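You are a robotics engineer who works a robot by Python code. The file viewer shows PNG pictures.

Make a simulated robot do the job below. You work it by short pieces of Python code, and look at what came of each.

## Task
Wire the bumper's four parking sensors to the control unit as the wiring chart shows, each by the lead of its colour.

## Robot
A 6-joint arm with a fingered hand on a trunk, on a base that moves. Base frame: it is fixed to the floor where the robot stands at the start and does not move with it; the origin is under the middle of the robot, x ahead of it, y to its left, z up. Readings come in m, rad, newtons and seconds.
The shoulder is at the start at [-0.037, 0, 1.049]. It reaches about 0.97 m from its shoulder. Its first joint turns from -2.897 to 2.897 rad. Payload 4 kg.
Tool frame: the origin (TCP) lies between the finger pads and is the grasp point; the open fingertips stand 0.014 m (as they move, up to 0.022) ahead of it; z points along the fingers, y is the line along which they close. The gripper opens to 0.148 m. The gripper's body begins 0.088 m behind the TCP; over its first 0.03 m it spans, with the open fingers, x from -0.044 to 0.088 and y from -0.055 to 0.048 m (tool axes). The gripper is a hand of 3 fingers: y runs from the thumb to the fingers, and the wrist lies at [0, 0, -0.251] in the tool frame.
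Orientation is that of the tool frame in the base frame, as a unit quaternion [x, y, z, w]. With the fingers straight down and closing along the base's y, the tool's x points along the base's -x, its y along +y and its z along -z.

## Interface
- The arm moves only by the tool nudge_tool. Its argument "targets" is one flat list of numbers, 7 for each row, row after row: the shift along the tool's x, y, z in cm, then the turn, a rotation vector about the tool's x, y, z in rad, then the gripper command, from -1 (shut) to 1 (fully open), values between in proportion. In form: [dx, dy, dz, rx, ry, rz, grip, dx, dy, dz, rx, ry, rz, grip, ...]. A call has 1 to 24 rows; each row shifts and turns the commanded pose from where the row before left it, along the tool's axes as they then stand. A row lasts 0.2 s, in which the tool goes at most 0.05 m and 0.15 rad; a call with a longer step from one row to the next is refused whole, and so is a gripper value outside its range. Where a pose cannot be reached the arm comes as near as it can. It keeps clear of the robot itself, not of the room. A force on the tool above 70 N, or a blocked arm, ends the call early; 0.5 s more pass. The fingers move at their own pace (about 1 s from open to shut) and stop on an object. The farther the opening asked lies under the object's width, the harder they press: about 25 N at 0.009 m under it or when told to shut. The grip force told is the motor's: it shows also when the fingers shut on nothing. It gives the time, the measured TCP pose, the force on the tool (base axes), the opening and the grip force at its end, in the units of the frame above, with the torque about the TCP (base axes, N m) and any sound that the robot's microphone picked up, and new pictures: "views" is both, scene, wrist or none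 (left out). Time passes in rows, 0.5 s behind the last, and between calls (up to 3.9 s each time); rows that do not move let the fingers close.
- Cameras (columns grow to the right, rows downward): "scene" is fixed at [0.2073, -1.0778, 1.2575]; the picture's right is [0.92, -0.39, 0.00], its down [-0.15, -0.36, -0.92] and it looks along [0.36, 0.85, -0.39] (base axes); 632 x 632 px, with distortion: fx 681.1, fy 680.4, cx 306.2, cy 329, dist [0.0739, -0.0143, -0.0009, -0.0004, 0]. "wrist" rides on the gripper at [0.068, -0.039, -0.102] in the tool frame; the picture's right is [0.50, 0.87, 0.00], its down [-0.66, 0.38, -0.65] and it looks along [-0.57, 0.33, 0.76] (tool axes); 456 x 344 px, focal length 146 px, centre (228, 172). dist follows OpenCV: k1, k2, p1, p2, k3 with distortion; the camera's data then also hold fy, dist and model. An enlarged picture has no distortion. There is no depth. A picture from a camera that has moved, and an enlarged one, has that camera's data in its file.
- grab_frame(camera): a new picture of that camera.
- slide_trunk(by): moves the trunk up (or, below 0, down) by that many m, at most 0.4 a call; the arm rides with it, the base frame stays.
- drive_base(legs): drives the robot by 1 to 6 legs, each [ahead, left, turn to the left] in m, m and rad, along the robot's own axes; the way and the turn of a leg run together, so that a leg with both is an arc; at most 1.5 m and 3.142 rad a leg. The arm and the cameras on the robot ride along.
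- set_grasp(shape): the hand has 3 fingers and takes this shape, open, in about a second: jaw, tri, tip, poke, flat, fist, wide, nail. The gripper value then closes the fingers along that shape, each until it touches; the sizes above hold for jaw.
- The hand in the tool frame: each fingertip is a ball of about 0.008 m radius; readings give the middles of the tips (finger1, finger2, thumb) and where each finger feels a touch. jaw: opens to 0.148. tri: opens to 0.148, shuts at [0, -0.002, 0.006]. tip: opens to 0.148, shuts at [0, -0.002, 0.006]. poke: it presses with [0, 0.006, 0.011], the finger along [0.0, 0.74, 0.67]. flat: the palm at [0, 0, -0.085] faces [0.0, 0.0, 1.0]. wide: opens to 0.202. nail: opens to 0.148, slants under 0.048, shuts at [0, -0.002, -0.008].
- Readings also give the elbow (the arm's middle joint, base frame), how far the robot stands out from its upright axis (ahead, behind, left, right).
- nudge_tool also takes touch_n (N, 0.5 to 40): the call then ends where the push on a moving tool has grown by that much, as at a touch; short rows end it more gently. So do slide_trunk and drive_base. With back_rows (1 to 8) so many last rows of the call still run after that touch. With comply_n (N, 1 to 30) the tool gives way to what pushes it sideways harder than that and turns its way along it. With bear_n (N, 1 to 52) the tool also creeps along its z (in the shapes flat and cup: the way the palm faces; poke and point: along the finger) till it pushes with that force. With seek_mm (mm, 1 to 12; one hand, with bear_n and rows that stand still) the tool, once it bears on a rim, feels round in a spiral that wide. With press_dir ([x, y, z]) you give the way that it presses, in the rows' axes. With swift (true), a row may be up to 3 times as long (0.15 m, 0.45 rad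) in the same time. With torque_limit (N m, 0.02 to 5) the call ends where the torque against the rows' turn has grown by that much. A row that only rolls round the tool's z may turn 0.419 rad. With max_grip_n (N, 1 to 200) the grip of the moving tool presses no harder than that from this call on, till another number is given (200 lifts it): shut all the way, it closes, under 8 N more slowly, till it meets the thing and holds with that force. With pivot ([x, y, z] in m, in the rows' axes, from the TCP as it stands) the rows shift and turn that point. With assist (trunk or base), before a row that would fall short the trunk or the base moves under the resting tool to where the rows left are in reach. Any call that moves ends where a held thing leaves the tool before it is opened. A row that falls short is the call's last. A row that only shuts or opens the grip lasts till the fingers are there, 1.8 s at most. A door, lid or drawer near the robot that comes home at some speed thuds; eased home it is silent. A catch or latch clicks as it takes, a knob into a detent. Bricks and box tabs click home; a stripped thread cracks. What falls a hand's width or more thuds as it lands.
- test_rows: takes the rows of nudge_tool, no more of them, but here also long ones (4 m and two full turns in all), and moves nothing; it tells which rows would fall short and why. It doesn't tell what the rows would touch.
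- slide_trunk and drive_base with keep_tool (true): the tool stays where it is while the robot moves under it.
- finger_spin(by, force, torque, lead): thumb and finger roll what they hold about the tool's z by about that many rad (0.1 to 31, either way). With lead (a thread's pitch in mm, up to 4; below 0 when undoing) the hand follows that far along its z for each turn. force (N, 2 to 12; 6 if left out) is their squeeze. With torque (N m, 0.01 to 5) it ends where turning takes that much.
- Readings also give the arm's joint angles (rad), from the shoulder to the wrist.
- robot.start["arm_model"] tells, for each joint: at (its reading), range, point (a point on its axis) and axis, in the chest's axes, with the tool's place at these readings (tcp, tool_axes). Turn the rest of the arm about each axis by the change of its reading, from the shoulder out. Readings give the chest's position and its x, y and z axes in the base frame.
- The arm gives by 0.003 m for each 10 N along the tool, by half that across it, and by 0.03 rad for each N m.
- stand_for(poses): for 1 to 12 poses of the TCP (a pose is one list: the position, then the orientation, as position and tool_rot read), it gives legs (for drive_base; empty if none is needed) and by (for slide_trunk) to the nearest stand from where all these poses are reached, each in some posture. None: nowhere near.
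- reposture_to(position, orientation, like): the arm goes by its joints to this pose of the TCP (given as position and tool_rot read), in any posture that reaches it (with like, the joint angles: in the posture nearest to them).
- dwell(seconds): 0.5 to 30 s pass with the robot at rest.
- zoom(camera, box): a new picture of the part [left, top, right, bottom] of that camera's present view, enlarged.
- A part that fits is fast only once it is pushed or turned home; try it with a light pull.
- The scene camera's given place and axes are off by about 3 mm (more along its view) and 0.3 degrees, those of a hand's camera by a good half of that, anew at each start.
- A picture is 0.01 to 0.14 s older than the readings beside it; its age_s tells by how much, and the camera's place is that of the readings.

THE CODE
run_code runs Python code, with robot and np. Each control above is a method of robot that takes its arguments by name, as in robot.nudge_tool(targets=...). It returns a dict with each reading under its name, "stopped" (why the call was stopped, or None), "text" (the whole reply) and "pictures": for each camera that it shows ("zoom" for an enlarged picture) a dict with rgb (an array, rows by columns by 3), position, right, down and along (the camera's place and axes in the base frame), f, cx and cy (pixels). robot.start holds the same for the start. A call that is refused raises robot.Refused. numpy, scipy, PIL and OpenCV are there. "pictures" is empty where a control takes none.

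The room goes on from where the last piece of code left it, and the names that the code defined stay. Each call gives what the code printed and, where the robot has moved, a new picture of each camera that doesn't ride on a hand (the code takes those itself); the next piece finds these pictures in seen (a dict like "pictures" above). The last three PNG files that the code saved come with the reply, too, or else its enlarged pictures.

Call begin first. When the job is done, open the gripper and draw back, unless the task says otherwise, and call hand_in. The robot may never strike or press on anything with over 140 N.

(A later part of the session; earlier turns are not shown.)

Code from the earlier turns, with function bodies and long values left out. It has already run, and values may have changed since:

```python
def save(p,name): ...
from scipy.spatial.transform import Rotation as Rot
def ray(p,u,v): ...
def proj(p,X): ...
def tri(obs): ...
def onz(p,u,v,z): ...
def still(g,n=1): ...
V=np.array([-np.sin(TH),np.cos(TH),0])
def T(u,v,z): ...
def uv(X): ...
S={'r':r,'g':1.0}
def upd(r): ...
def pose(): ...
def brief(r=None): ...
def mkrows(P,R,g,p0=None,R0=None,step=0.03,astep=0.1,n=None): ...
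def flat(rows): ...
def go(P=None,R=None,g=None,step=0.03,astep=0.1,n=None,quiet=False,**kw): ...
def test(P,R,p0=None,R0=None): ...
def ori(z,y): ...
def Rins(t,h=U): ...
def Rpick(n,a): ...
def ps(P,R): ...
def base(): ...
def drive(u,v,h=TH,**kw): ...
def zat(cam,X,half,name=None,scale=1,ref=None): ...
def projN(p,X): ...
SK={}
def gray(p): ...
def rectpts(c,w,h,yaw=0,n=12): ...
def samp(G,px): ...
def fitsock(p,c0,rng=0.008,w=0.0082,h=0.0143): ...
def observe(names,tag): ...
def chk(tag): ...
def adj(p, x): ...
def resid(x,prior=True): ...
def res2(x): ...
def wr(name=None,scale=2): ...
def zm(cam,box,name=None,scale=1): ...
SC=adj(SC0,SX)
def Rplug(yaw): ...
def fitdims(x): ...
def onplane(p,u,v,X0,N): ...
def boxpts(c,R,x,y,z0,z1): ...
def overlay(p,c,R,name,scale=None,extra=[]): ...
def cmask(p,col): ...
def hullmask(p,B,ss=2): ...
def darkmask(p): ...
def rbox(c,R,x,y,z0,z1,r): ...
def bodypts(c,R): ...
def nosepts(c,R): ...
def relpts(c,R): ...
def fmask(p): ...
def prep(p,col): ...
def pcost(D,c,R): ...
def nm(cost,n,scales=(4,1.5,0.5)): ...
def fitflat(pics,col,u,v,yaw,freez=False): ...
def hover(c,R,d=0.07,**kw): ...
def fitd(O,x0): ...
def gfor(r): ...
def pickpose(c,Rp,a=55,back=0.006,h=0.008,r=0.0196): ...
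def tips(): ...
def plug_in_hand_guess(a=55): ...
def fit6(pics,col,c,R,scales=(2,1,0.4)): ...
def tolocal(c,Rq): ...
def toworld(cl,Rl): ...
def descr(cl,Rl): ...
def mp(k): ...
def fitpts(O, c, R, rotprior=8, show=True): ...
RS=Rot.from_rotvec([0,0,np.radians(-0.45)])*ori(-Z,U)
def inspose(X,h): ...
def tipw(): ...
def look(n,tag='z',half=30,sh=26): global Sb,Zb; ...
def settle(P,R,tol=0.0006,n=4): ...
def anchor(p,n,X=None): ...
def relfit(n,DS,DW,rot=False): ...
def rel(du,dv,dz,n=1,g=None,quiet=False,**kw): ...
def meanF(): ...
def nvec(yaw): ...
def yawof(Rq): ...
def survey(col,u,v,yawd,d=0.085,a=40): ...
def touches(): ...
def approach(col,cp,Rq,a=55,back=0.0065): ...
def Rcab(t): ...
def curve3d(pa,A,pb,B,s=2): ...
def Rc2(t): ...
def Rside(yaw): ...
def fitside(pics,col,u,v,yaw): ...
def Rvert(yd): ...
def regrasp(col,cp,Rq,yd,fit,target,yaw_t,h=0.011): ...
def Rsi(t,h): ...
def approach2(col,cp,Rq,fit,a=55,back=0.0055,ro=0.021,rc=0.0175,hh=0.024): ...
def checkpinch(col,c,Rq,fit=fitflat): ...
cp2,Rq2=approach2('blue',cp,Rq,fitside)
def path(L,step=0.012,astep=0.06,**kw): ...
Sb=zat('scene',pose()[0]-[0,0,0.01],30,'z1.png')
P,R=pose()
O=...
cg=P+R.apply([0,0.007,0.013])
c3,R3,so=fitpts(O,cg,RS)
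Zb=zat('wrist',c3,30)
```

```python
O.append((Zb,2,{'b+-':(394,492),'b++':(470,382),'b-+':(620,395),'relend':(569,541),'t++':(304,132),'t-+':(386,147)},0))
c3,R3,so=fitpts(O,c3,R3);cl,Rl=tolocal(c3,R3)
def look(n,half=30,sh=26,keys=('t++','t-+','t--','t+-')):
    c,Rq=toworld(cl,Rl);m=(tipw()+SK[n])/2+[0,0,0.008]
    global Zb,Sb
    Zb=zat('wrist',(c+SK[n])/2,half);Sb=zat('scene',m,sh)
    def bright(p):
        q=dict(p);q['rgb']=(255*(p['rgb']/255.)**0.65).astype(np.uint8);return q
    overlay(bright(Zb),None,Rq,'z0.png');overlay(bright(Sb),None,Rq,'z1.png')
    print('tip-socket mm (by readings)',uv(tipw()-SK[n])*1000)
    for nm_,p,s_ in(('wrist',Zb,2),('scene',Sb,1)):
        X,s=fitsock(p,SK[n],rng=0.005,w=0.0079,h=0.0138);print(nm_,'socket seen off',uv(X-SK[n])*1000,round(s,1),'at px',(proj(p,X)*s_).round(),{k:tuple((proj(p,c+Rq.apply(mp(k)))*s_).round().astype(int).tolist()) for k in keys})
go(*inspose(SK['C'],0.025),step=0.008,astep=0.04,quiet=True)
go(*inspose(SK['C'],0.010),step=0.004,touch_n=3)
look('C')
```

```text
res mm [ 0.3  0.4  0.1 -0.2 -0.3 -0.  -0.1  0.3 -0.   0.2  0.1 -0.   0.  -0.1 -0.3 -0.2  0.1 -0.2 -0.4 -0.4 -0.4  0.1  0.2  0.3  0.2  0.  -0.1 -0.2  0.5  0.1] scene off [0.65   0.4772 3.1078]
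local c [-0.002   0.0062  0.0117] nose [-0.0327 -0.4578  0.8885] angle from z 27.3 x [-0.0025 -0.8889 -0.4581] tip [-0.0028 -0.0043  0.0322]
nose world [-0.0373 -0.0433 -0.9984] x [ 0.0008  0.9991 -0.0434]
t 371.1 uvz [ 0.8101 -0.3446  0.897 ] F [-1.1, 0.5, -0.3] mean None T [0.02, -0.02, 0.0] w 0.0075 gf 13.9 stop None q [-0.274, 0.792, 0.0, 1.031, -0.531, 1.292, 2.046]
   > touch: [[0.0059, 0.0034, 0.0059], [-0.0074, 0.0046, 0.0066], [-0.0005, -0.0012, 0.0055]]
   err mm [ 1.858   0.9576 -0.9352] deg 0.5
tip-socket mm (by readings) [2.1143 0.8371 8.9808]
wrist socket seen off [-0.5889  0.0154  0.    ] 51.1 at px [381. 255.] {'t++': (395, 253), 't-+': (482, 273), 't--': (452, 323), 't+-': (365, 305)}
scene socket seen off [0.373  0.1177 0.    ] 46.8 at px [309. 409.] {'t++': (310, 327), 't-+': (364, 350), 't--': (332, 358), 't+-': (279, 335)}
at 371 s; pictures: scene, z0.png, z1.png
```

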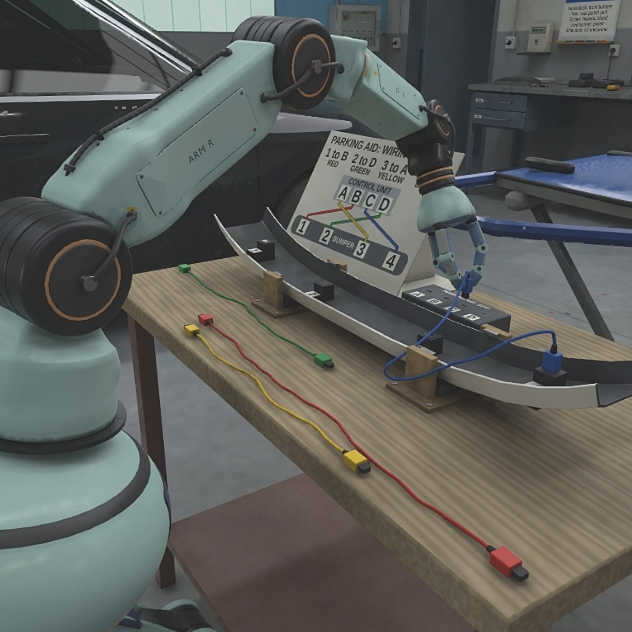

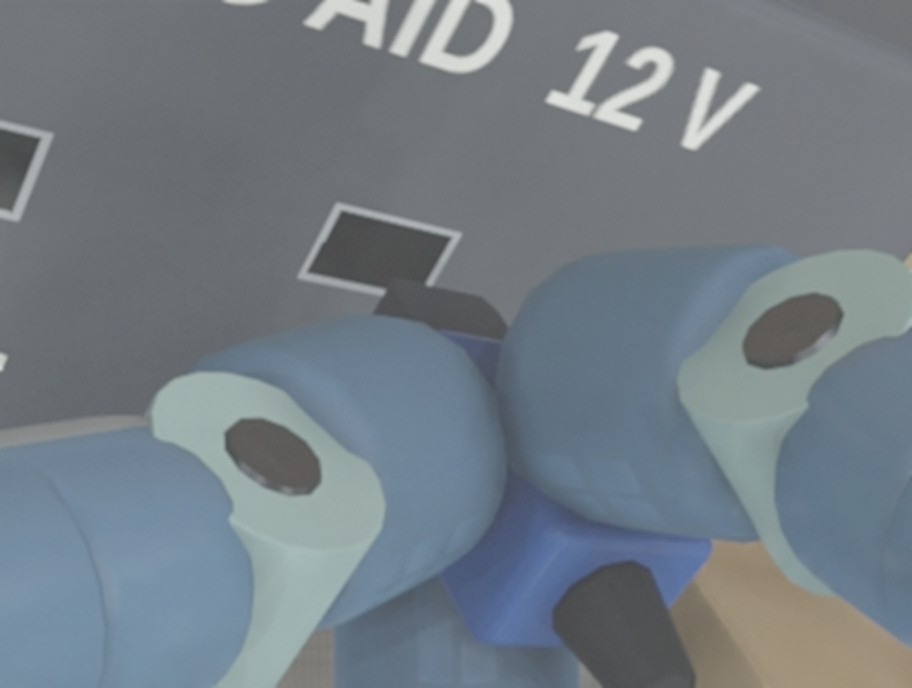

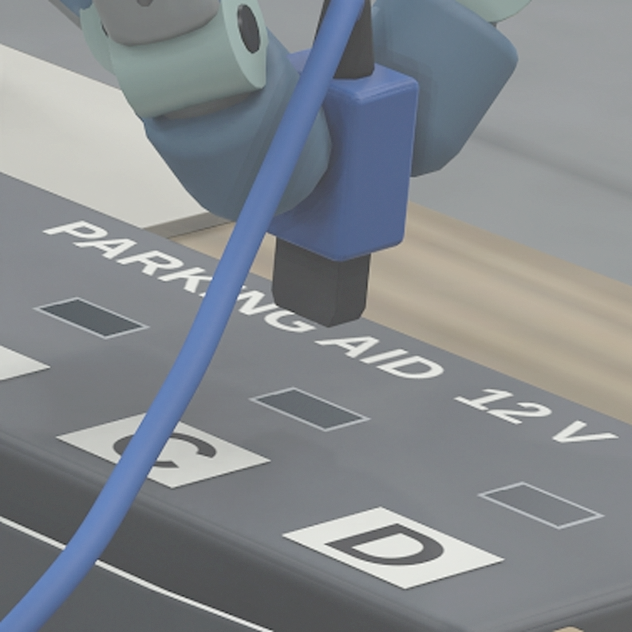

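```python
d,RR=relfit('C',{'t--':(330,327),'t+-':(277,307),'t-+':(360,319),'f--':(341,261),'f-+':(402,244),'b--':(359,100),'b-+':(418,81)},{'t++':(394,281),'t-+':(479,297),'b+-':(482,640),'b-+':(710,542)},rot=True)
dd=uv(d)*1000
rel(-dd[0],-dd[1],-(dd[2]-5),3)
look('C')
```

```text
res [-0.2  0.2 -0.3 -0.1 -0.   0.2  0.2 -0.   0.   0.1  0.  -0.5  0.2 -0.  -0.2 -0.3  0.3 -0.1 -0.4  0.1  0.4  0.7]
tip rel socket mm [ 2.4052  2.5471 12.4795] nose [ 0.007   0.0075 -0.9999] x [-0.0022  1.      0.0074]
t 371.9 uvz [ 0.8078 -0.3467  0.8904] F [-0.4, -0.2, -0.2] mean None T [0.02, 0.0, 0.0] w 0.0075 gf 14.2 stop None q [-0.271, 0.789, 0.0, 1.056, -0.534, 1.271, 2.054]
   > touch: [[0.0061, 0.0039, 0.0053], [-0.0072, 0.0046, 0.0059], [0.0003, -0.0023, 0.0062]]
   moved mm [-2.309  -2.1281 -6.6   ]
tip-socket mm (by readings) [-0.1947 -1.2909  2.3808]
wrist socket seen off [1.8458 1.6246 0.    ] 11.5 at px [386. 238.] {'t++': (383, 242), 't-+': (470, 261), 't--': (439, 310), 't+-': (353, 294)}
scene socket seen off [0.3659 0.0927 0.    ] 46.4 at px [310. 373.] {'t++': (305, 345), 't-+': (358, 368), 't--': (327, 376), 't+-': (273, 353)}
at 372 s; pictures: scene, z0.png, z1.png
```

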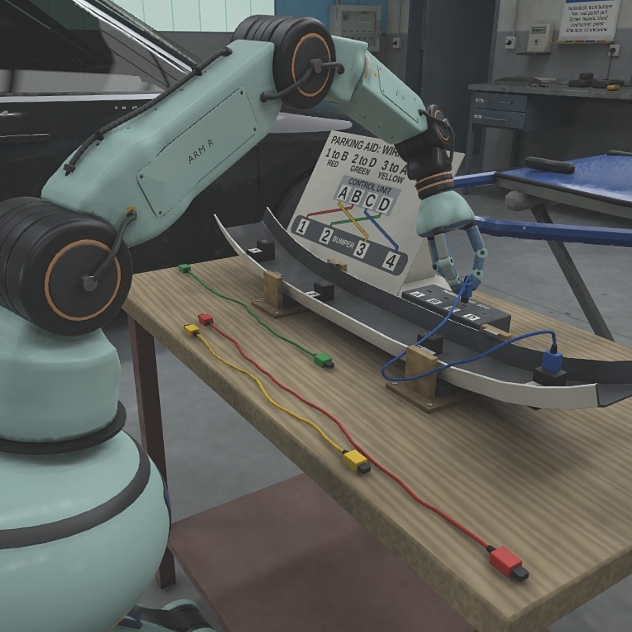

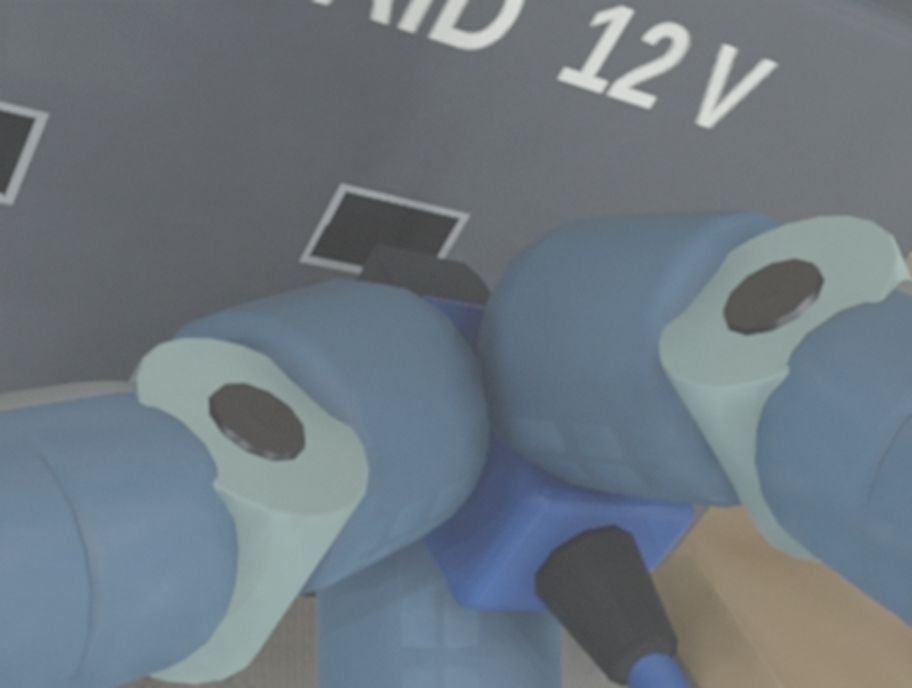

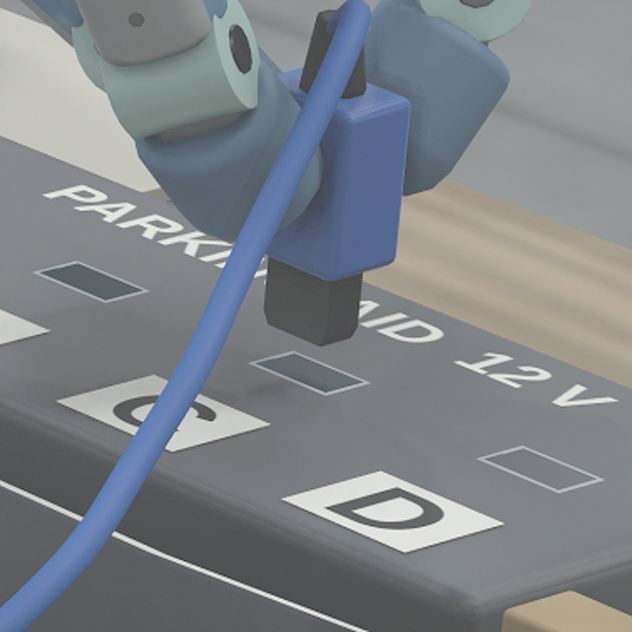

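```python
d,RR=relfit('C',{'t--':(321,346),'t+-':(268,326),'t-+':(351,338),'f--':(332,280),'f-+':(393,263)},{'t++':(377,244),'t-+':(462,262)})
dd=uv(d)*1000
rel(-dd[0],-dd[1],-2,2,quiet=True)
rel(0,0,-dd[2]-5,12,touch_n=4)
look('C')
```

```text
res [-0.1  0.1 -0.2 -0.3  0.   0.1  0.1 -0.1  0.1  0.1 -0.2 -0.1  0.2  0.1]
tip rel socket mm [-0.2458  0.617   5.8592] nose [ 0.0047  0.007  -1.    ] x [0.0103 0.9999 0.0071]
t 375.4 uvz [ 0.8067 -0.3461  0.8814] F [0.6, 0.3, 0.4] mean None T [-0.01, 0.0, -0.01] w 0.007 gf 13.7 stop stopped in row 11: the force on the tool changed by as much as was asked; the commanded pose now lies on the row's line, as far along as the tool got q [-0.269, 0.799, 0.0, 1.063, -0.538, 1.255, 2.061]
   > touch: [[0.0064, 0.0041, 0.0061], [-0.0069, 0.005, 0.0057], [-0.0007, -0.0017, 0.0052]]
   > stopped in row 11: the force on the tool changed by as much as was asked; the commanded pose now lies on the row's line, as far along as the tool got
   moved mm [-0.0351 -0.1969 -8.5   ]
tip-socket mm (by readings) [-1.3059 -0.6867 -6.6192]
wrist socket seen off [-0.894 -0.271  0.   ] -1.8 at px [413. 286.] {'t++': (356, 208), 't-+': (444, 228), 't--': (414, 278), 't+-': (326, 260)}
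scene socket seen off [0.3621 0.2273 0.    ] -1.3 at px [321. 348.] {'t++': (301, 382), 't-+': (354, 406), 't--': (323, 414), 't+-': (270, 391)}
at 375 s; pictures: scene, z0.png, z1.png
```

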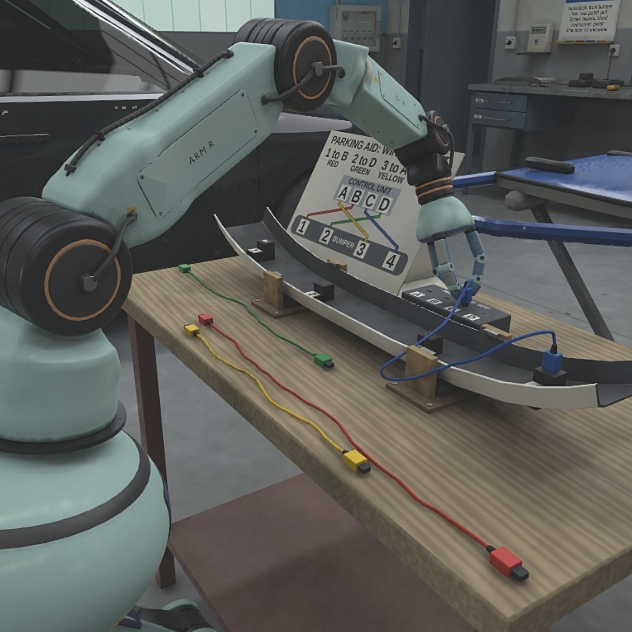

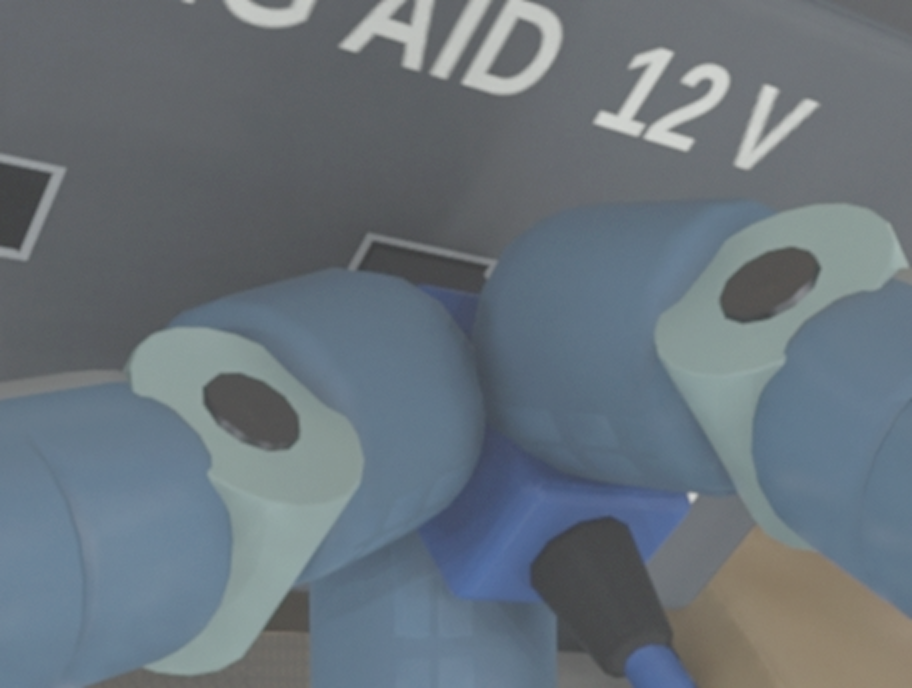

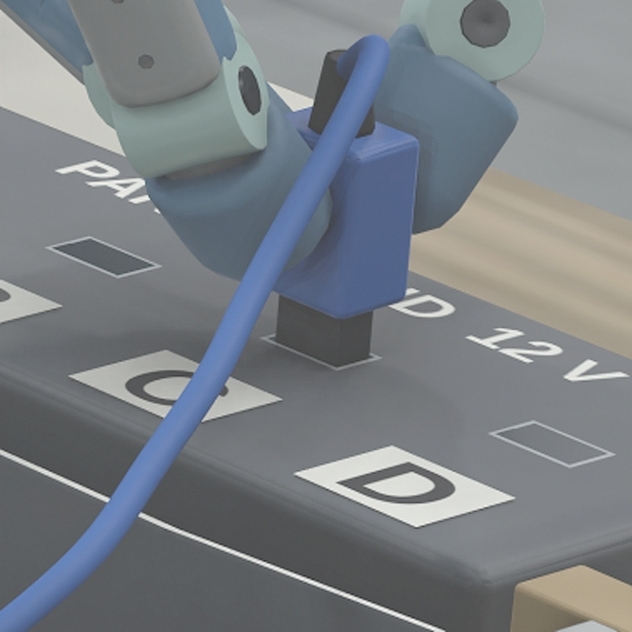

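```python
rel(0,0,0,2,max_grip_n=22,quiet=True)
rel(0,0,-13,16,touch_n=16);print(S['r']['fingertips'])
look('C')
```

```text
t 379.5 uvz [ 0.8076 -0.3466  0.874 ] F [-0.8, 0.5, 9.1] mean None T [-0.08, 0.03, 0.01] w 0.0073 gf 21.5 stop None q [-0.272, 0.813, 0.0, 1.061, -0.543, 1.246, 2.073]
   > touch: [[0.005, 0.004, 0.0058], [-0.0068, 0.0056, 0.005], [-0.0008, -0.001, 0.0049]]
   > heard: snap
   moved mm [ 1.1882  0.3978 -7.8   ]
[[0.0101, 0.0052, 0.0057], [-0.0129, 0.0049, 0.0049], [-0.0002, -0.0045, 0.0034]]
tip-socket mm (by readings) [ -0.2638  -1.3009 -13.9753]
wrist socket seen off [-1.5589 -5.0017  0.    ] -3.7 at px [465. 329.] {'t++': (345, 177), 't-+': (433, 197), 't--': (402, 246), 't+-': (316, 229)}
scene socket seen off [ 2.9113 -4.1704  0.    ] -3.8 at px [346. 330.] {'t++': (293, 408), 't-+': (346, 432), 't--': (315, 441), 't+-': (262, 417)}
at 380 s; pictures: scene, z0.png, z1.png
```

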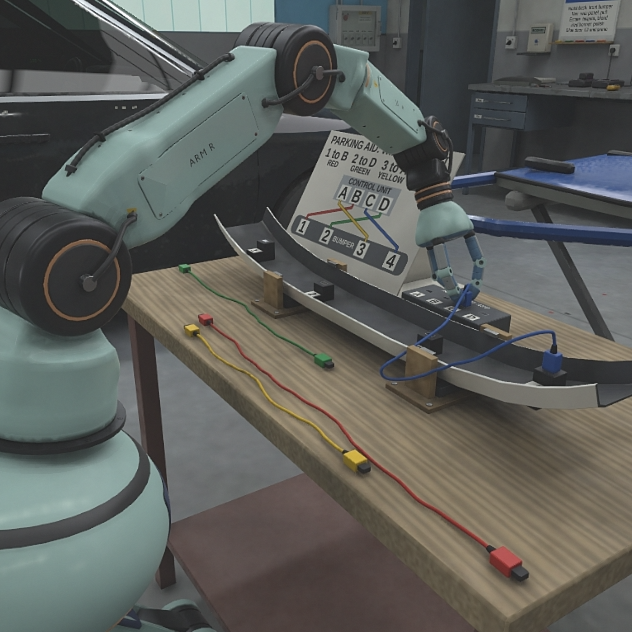

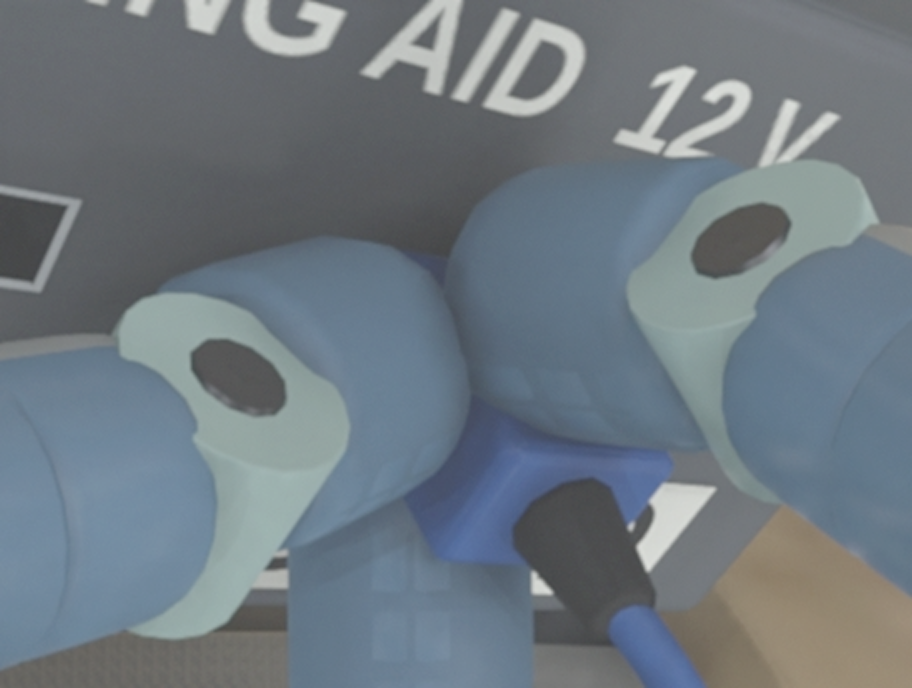

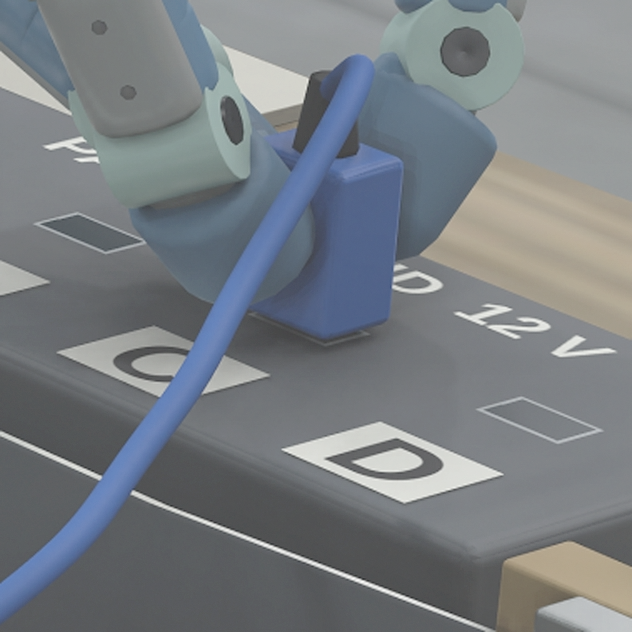

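```python
rel(0,0,-4,8,touch_n=9);print(S['r']['fingertips'])
zat('scene',SK['C']+[0,0,0.01],18,'z0.png');zat('scene',SK['4']+[0,0,0.01],22,'z1.png')
```

```text
t 381.3 uvz [ 0.808  -0.3449  0.8712] F [-2.0, 3.8, 14.4] mean None T [-0.11, 0.05, 0.0] w 0.0079 gf 21.8 stop None q [-0.271, 0.817, 0.0, 1.061, -0.545, 1.243, 2.077]
   > touch: [[0.0063, 0.0054, 0.0059], [-0.0069, 0.0058, 0.005], [0.0005, -0.0002, 0.0054]]
   moved mm [ 0.3966  1.6561 -2.8   ]
[[0.0101, 0.0052, 0.0057], [-0.0121, 0.0057, 0.0053], [-0.0002, -0.0045, 0.0034]]
at 381 s; pictures: scene, z0.png, z1.png
```

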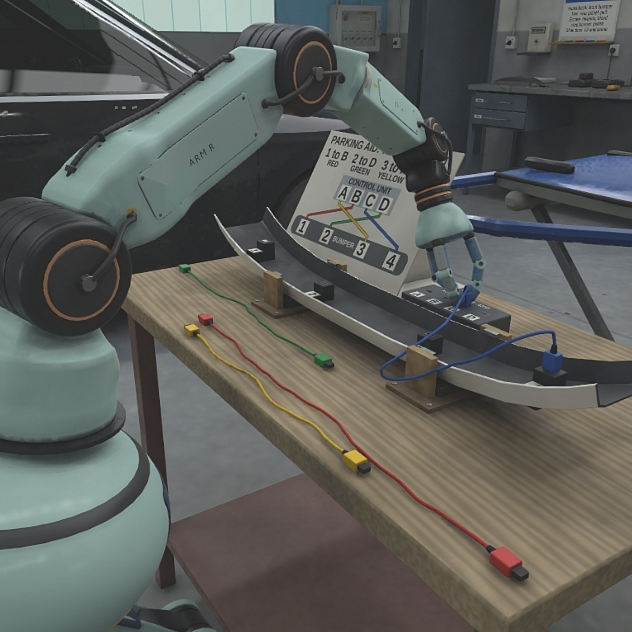

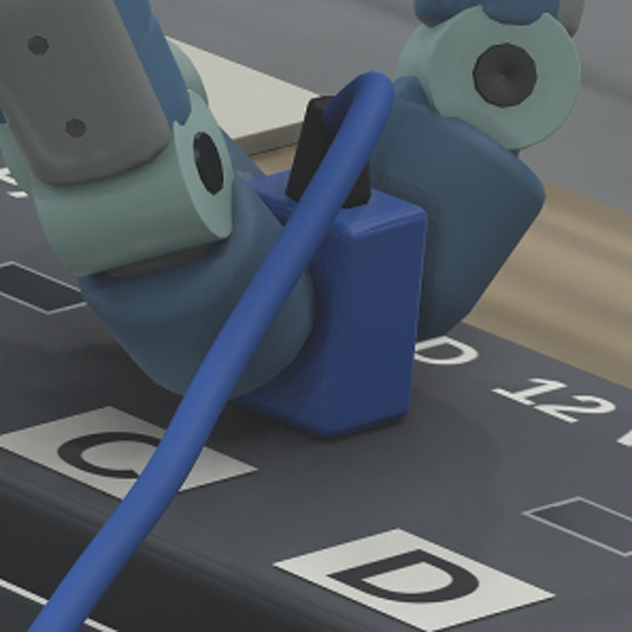

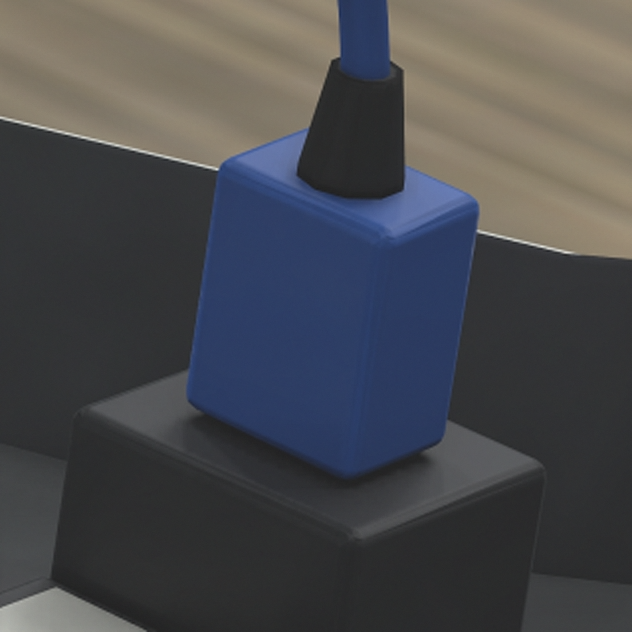

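```python
rel(0,0,-1.5,3,touch_n=5)
rel(-0.5,0.7,6,3)
def release(du,dv):
    rel(0,0,1,1,g=gfor(0.016),quiet=True)
    rel(0,0,5,3,g=gfor(0.022))
    rel(du*0.3,dv*0.3,30,6,touch_n=5,quiet=True)
    rel(du,dv,70,7,touch_n=5)
release(0,25)
go(T(0.66,-0.30,1.03),Rins(10),g=0.6,quiet=True)
wr('w.png');zm('scene',[330,230,600,500],'z0.png');zat('scene',SK['C']+[0,0,0.01],18,'z1.png')
```

```text
t 382.3 uvz [ 0.8081 -0.345   0.8711] F [-2.5, 2.8, 15.9] mean None T [-0.1, -0.01, -0.01] w 0.0079 gf 22.2 stop None q [-0.271, 0.819, 0.0, 1.059, -0.545, 1.243, 2.075]
   > touch: [[0.0062, 0.0048, 0.006], [-0.0078, 0.0062, 0.0047], [-0.0002, -0.0006, 0.0052]]
   moved mm [ 0.0985 -0.0175 -0.1   ]
t 383.1 uvz [ 0.8067 -0.3462  0.8726] F [0.6, 2.2, 4.7] mean None T [-0.01, 0.04, -0.03] w 0.0075 gf 21.9 stop None q [-0.271, 0.815, 0.0, 1.063, -0.543, 1.243, 2.073]
   > touch: [[0.0058, 0.0049, 0.0063], [-0.0066, 0.005, 0.0046], [-0.0007, -0.0014, 0.0048]]
   moved mm [-1.4445 -1.2663  1.5   ]
t 384.8 uvz [ 0.807  -0.3458  0.878 ] F [0.7, -1.2, 4.4] mean None T [0.03, 0.0, -0.02] w 0.0292 gf 0.1 stop None q [-0.271, 0.803, 0.0, 1.065, -0.541, 1.248, 2.068]
   > touch: [-, -, [-0.0053, -0.023, 0.0153]]
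   moved mm [-0.0634  0.2144  6.5   ]
t 390.0 uvz [ 0.8066 -0.3141  0.9785] F [-0.6, 0.2, -0.5] mean None T [-0.02, -0.01, 0.0] w 0.0279 gf 0.0 stop None q [-0.328, 0.745, 0.0, 0.892, -0.515, 1.478, 1.998]
   moved mm [-1.3463 23.805  70.9   ]
at 394 s; pictures: scene, w.png, z0.png, z1.png
```

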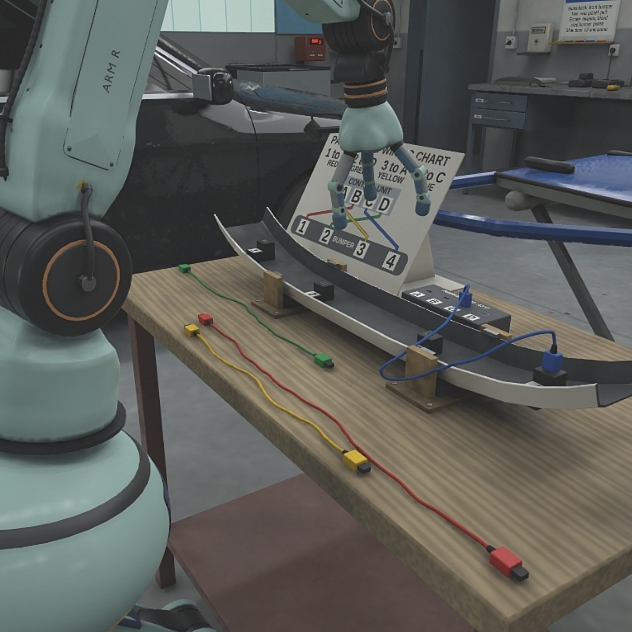

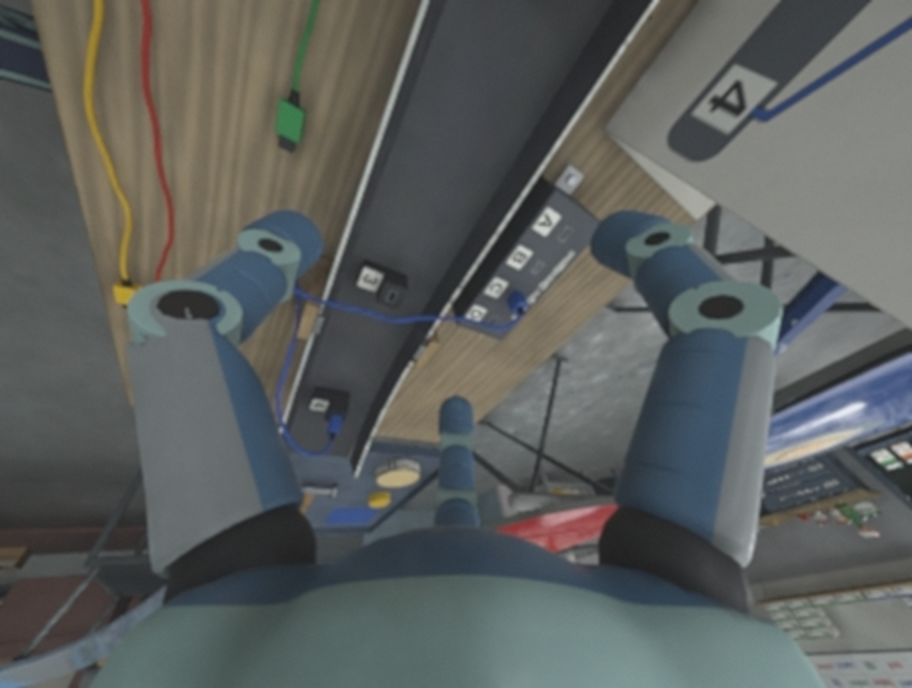

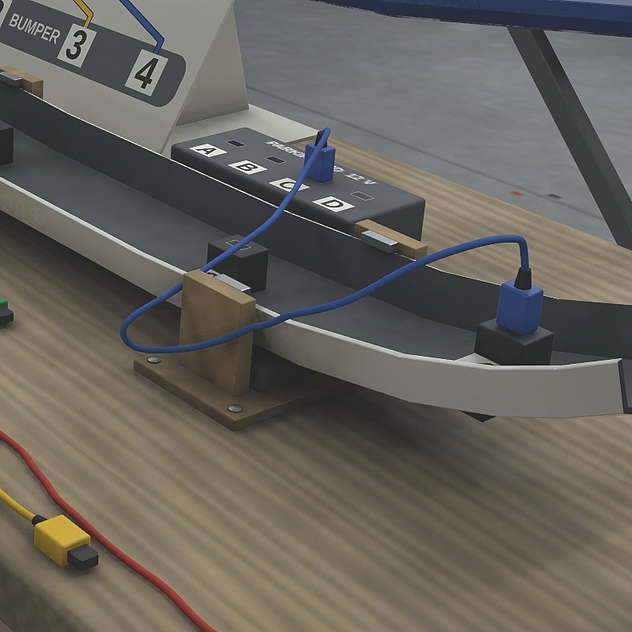

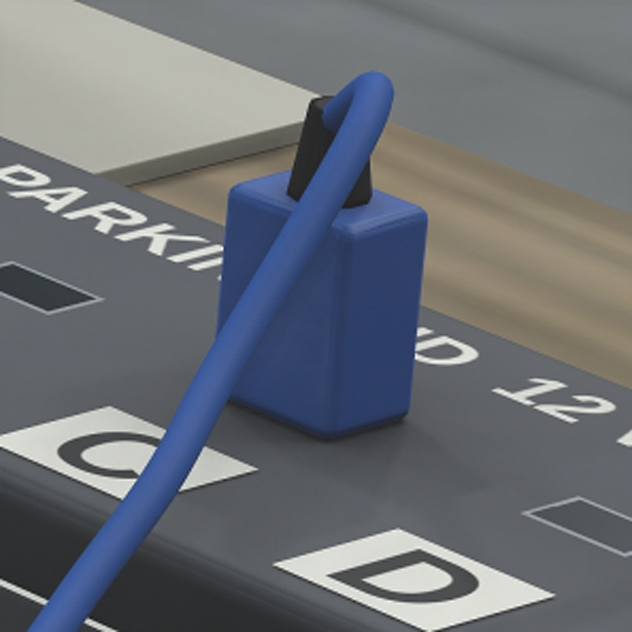

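```python
Wd=wr();Sd=zm('scene',[330,230,600,500])
def curve3(pa,A,sa,pb,B,sb):
    B=np.array(B,float)/sb;out=[]
    Bd=np.vstack([np.linspace(B[i],B[i+1],40) for i in range(len(B)-1)])
    for a in A:
        o,d=ray(pa,a[0]/sa,a[1]/sa);ts=np.arange(0.05,1.6,0.0005);X=o+ts[:,None]*d
        ok=((X-pb['position'])@pb['along']>0.02)&(X[:,2]>0.79);X=X[ok];q=projN(pb,X)
        dist=np.linalg.norm(q[:,None]-Bd[None],axis=2).min(1);i=dist.argmin();out.append(X[i]);print(a,uv(X[i]),dist[i].round(2))
    return out
C3=curve3(Wd,[(510,327),(490,328),(450,319),(420,320),(395,322),(360,312),(330,304),(300,293)],2,Sd,[(325,130),(305,165),(276,215),(240,245),(200,270),(160,297),(128,322),(123,337)],1)
```

```text
(510, 327) [ 0.7949 -0.3712  0.9007] 3.1
(490, 328) [ 0.7763 -0.3825  0.8988] 0.39
(450, 319) [ 0.7385 -0.4     0.8825] 0.65
(420, 320) [ 0.7109 -0.4174  0.8782] 0.36
(395, 322) [ 0.6875 -0.4309  0.8778] 0.38
(360, 312) [ 0.6513 -0.4387  0.8696] 0.27
(330, 304) [ 0.6215 -0.4437  0.8656] 0.06
(300, 293) [ 0.5924 -0.4468  0.859 ] 0.49
at 394 s; pictures: 557_zoom.png
```

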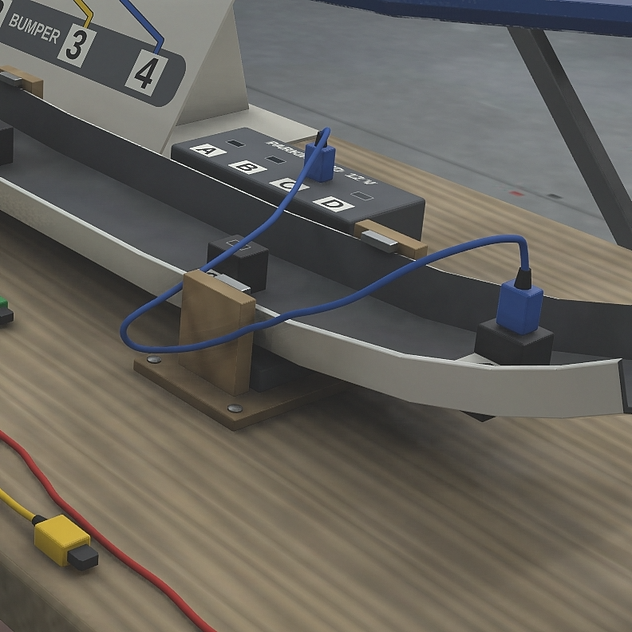

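```python
Rg=Rvert(-68);Pg=T(0.6875,-0.431,0.878+0.002)
go(Pg+[0,0,0.07],Rg,g=gfor(0.028),quiet=True)
go(Pg,Rg,step=0.006,touch_n=3)
rel(0,0,0,5,g=-1,max_grip_n=10);print(S['r']['fingertips'])
zat('wrist',Pg,60,'z1.png',2)
rel(5,5,50,6,touch_n=3)
zm('scene',[330,230,600,500],'z0.png')
```

```text
t 399.8 uvz [ 0.6884 -0.4302  0.8788] F [1.1, -0.1, -0.4] mean None T [0.01, 0.01, 0.03] w 0.0392 gf 0.0 stop None q [0.054, 0.422, 0.0, 1.705, 0.007, 0.833, 1.119]
   err mm [ 0.771   0.9562 -1.2   ] deg 0.3
t 402.4 uvz [ 0.6883 -0.4302  0.879 ] F [0.9, 0.4, 0.6] mean [0.01, -0.21, 0.03] T [-0.03, -0.02, -0.05] w 0.0003 gf 10.0 stop None q [0.054, 0.421, 0.0, 1.705, 0.007, 0.833, 1.119]
   moved mm [-0.0985  0.0175  0.2   ]
[[0.0078, 0.0045, 0.0088], [-0.0018, 0.0039, 0.005], [0.0005, -0.0089, 0.0074]]
t 405.3 uvz [ 0.6929 -0.4263  0.9297] F [-0.9, -0.1, 0.4] mean None T [0.03, -0.01, -0.05] w 0.0003 gf 10.0 stop None q [0.045, 0.36, 0.0, 1.649, 0.003, 0.951, 1.131]
   moved mm [ 4.5478  3.8623 50.7   ]
at 405 s; pictures: scene, z1.png, z0.png
```

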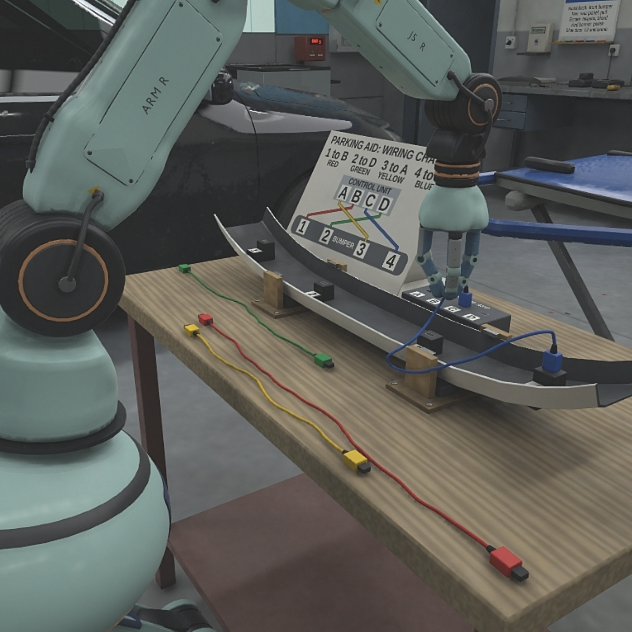

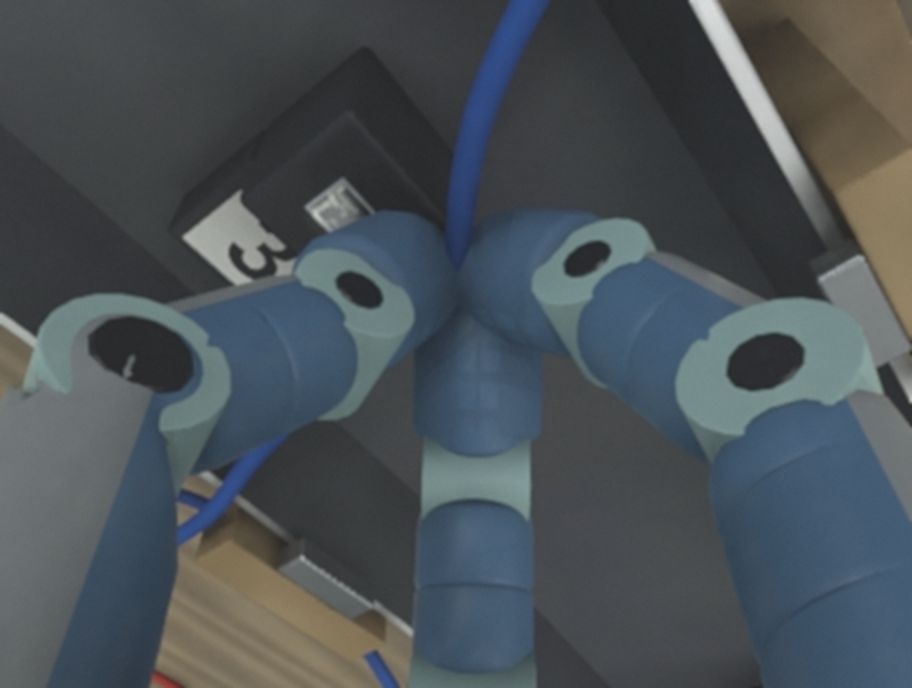

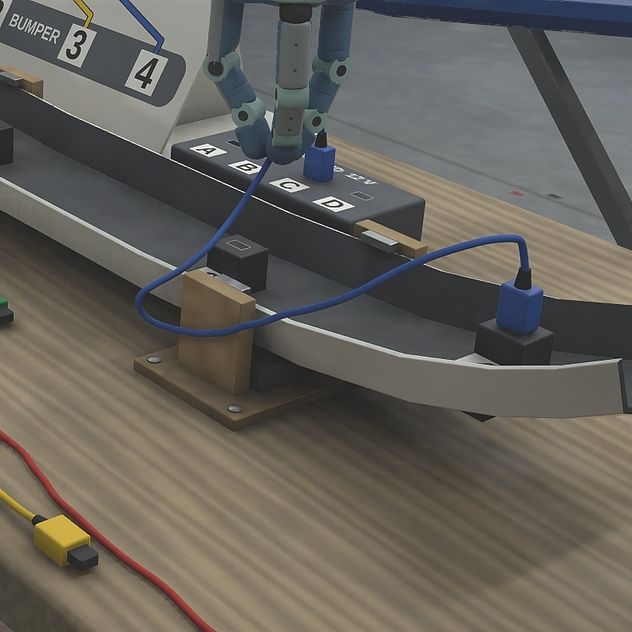

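```python
def Rtv(t,yd): return Rot.from_rotvec(-V*np.radians(t))*Rvert(yd)
print(uv(Rtv(20,0).apply([0,0,1])))
ok=path([(T(0.745,-0.43,0.975),Rtv(8,-45)),(T(0.82,-0.44,0.985),Rtv(20,0)),(T(0.89,-0.40,0.975),Rtv(30,35))],step=0.008,touch_n=2.5)
zm('scene',[350,200,632,482],'z0.png');wr('w.png')
```

```text
[ 0.342   0.     -0.9397]
t 415.8 uvz [ 0.8901 -0.3989  0.9739] F [0.3, 0.3, 0.3] mean None T [-0.02, 0.02, -0.02] w 0.0003 gf 9.6 stop None q [-0.01, 0.529, 0.0, 1.311, -0.026, 0.599, -0.585]
[[0.0077, 0.0049, 0.0084], [-0.002, 0.0044, 0.0052], [0.0005, -0.0089, 0.0074]]
at 416 s; pictures: scene, z0.png, w.png
```

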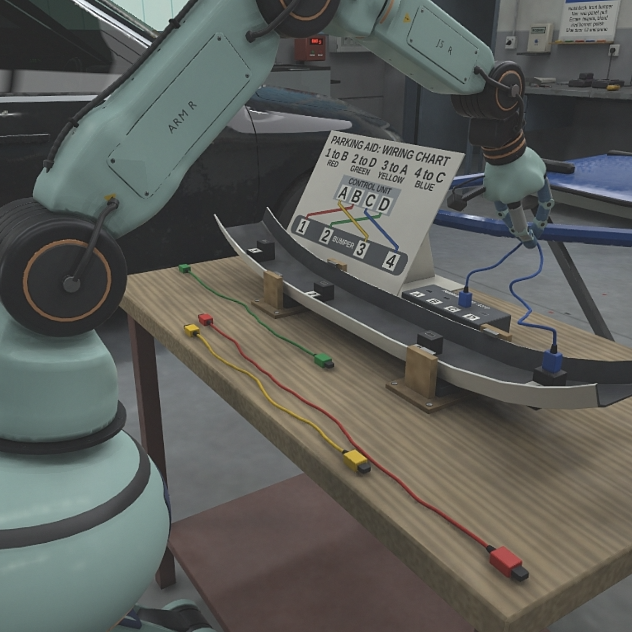

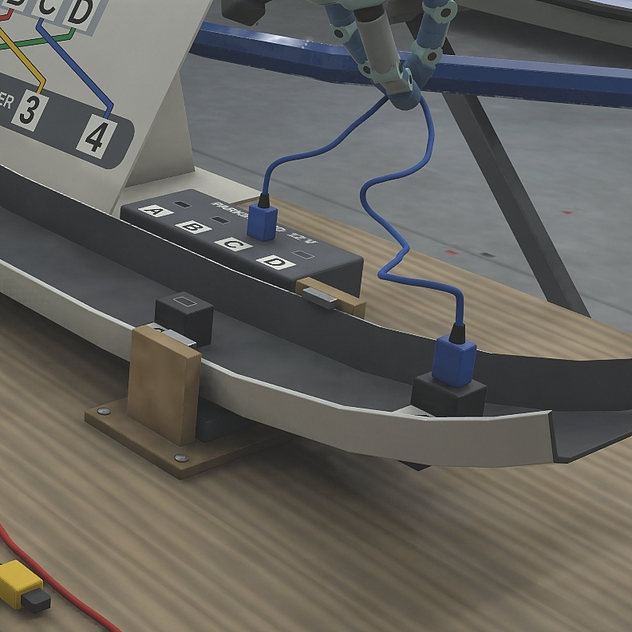

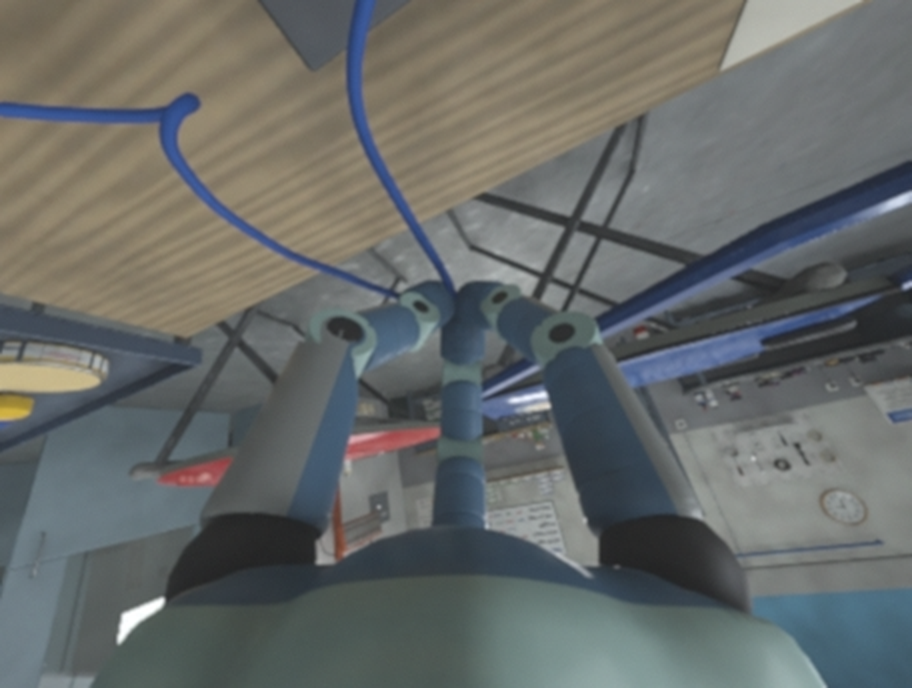

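```python
ok=path([(T(0.935,-0.37,0.90),Rtv(30,20))],step=0.008,touch_n=2.5)
rel(0,0,0,3,g=gfor(0.03),quiet=True)
rel(-10,0,90,8,touch_n=4,quiet=True)
go(T(0.70,-0.30,1.03),Rins(15),g=0.6,quiet=True)
zm('scene',[350,200,632,482],'z0.png');wr('w.png')
```

```text
t 419.8 uvz [ 0.9333 -0.3723  0.9012] F [-0.7, -0.6, -0.7] mean None T [-0.01, 0.04, 0.01] w 0.0003 gf 10.3 stop None q [-0.045, 0.738, 0.0, 1.129, -0.033, 0.572, -0.3]
[[0.0075, 0.003, 0.0075], [-0.002, 0.0044, 0.0052], [0.0005, -0.0089, 0.0074]]
at 427 s; pictures: scene, z0.png, w.png
```

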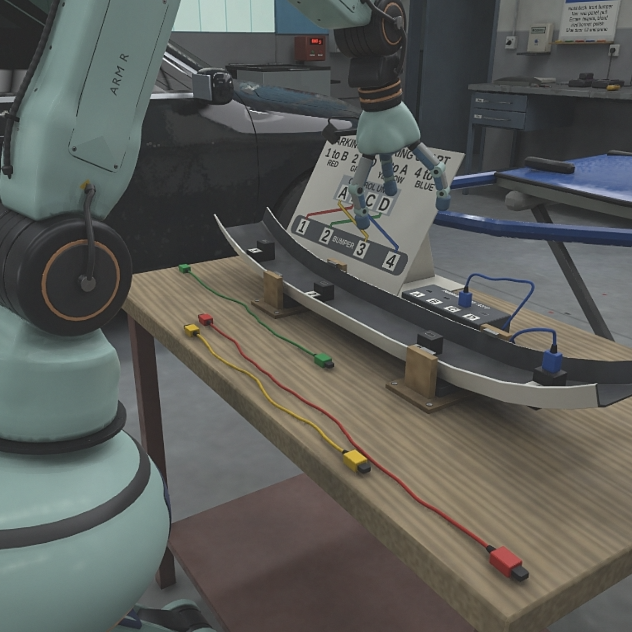

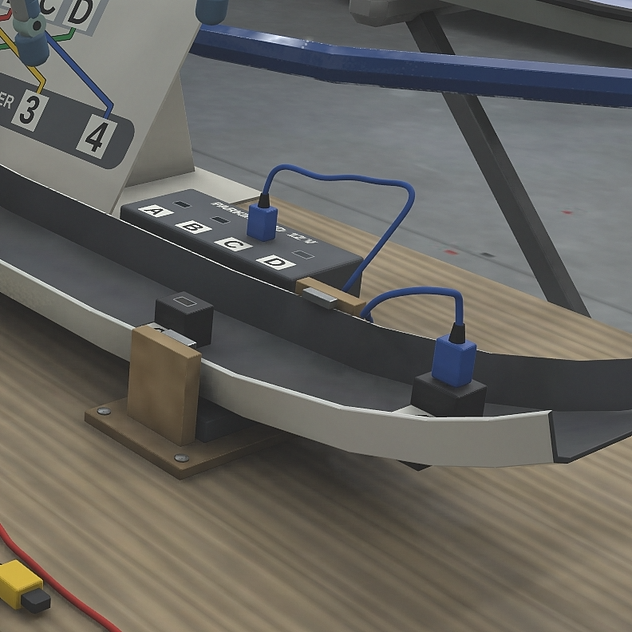

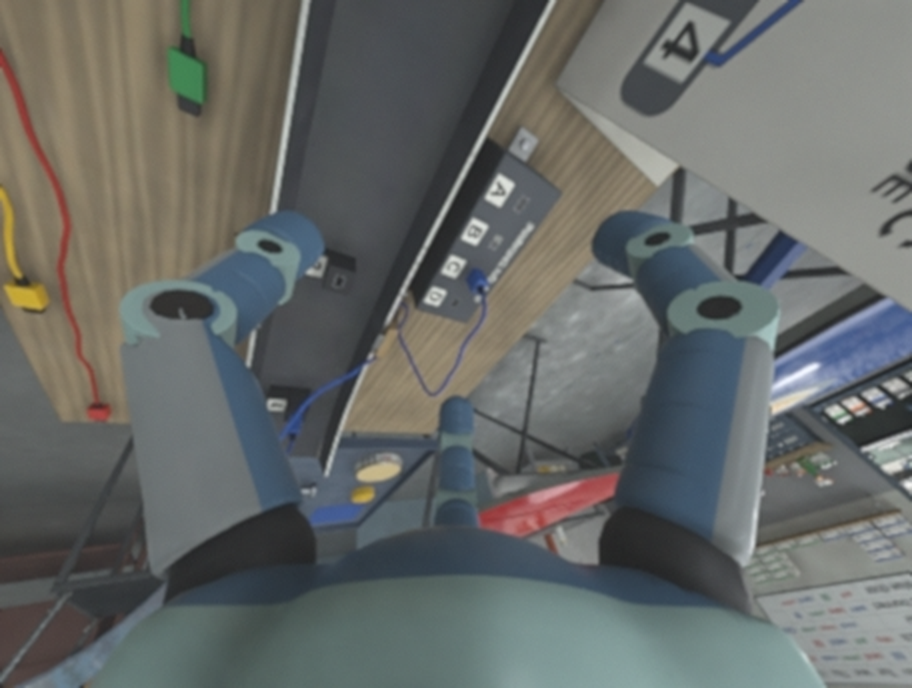

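```python
go(T(0.54,-0.38,1.05),Rins(0),quiet=True)
drive(0.17,-0.08)
go(T(0.52,0.17,0.93),Rins(0),g=0.3,quiet=True);brief()
Wd=wr('w.png')
c0=onz(SC,185,268.5,0.806);print(uv(c0))
Zq=zat('wrist',c0,40);cp,Rq=fitflat([Zq],'green',*uv(c0)[:2],np.radians(90));overlay(Zq,cp,Rq,'z0.png')
```

```text
t 433.0 uvz [ 0.5062 -0.0509  1.048 ] F [-0.3, -0.3, 0.8] mean None T [-0.01, 0.02, 0.02] w 0.1163 gf 0.0 stop None q [-0.072, -0.148, 0.0, 2.007, -0.01, 1.105, 0.066]
base [ 0.1713 -0.0746] 10.084057194302488
t 435.2 uvz [0.5216 0.1712 0.9317] F [-0.2, 0.2, -0.8] mean None T [0.02, 0.0, -0.03] w 0.0952 gf 0.0 stop None q [-0.6, 0.232, 0.0, 1.904, -0.133, 0.862, 0.672]
[0.5636 0.2196 0.806 ]
green [0.564  0.2204 0.8057] yaw 88.3 cost -1.668
at 435 s; pictures: scene, w.png, z0.png
```

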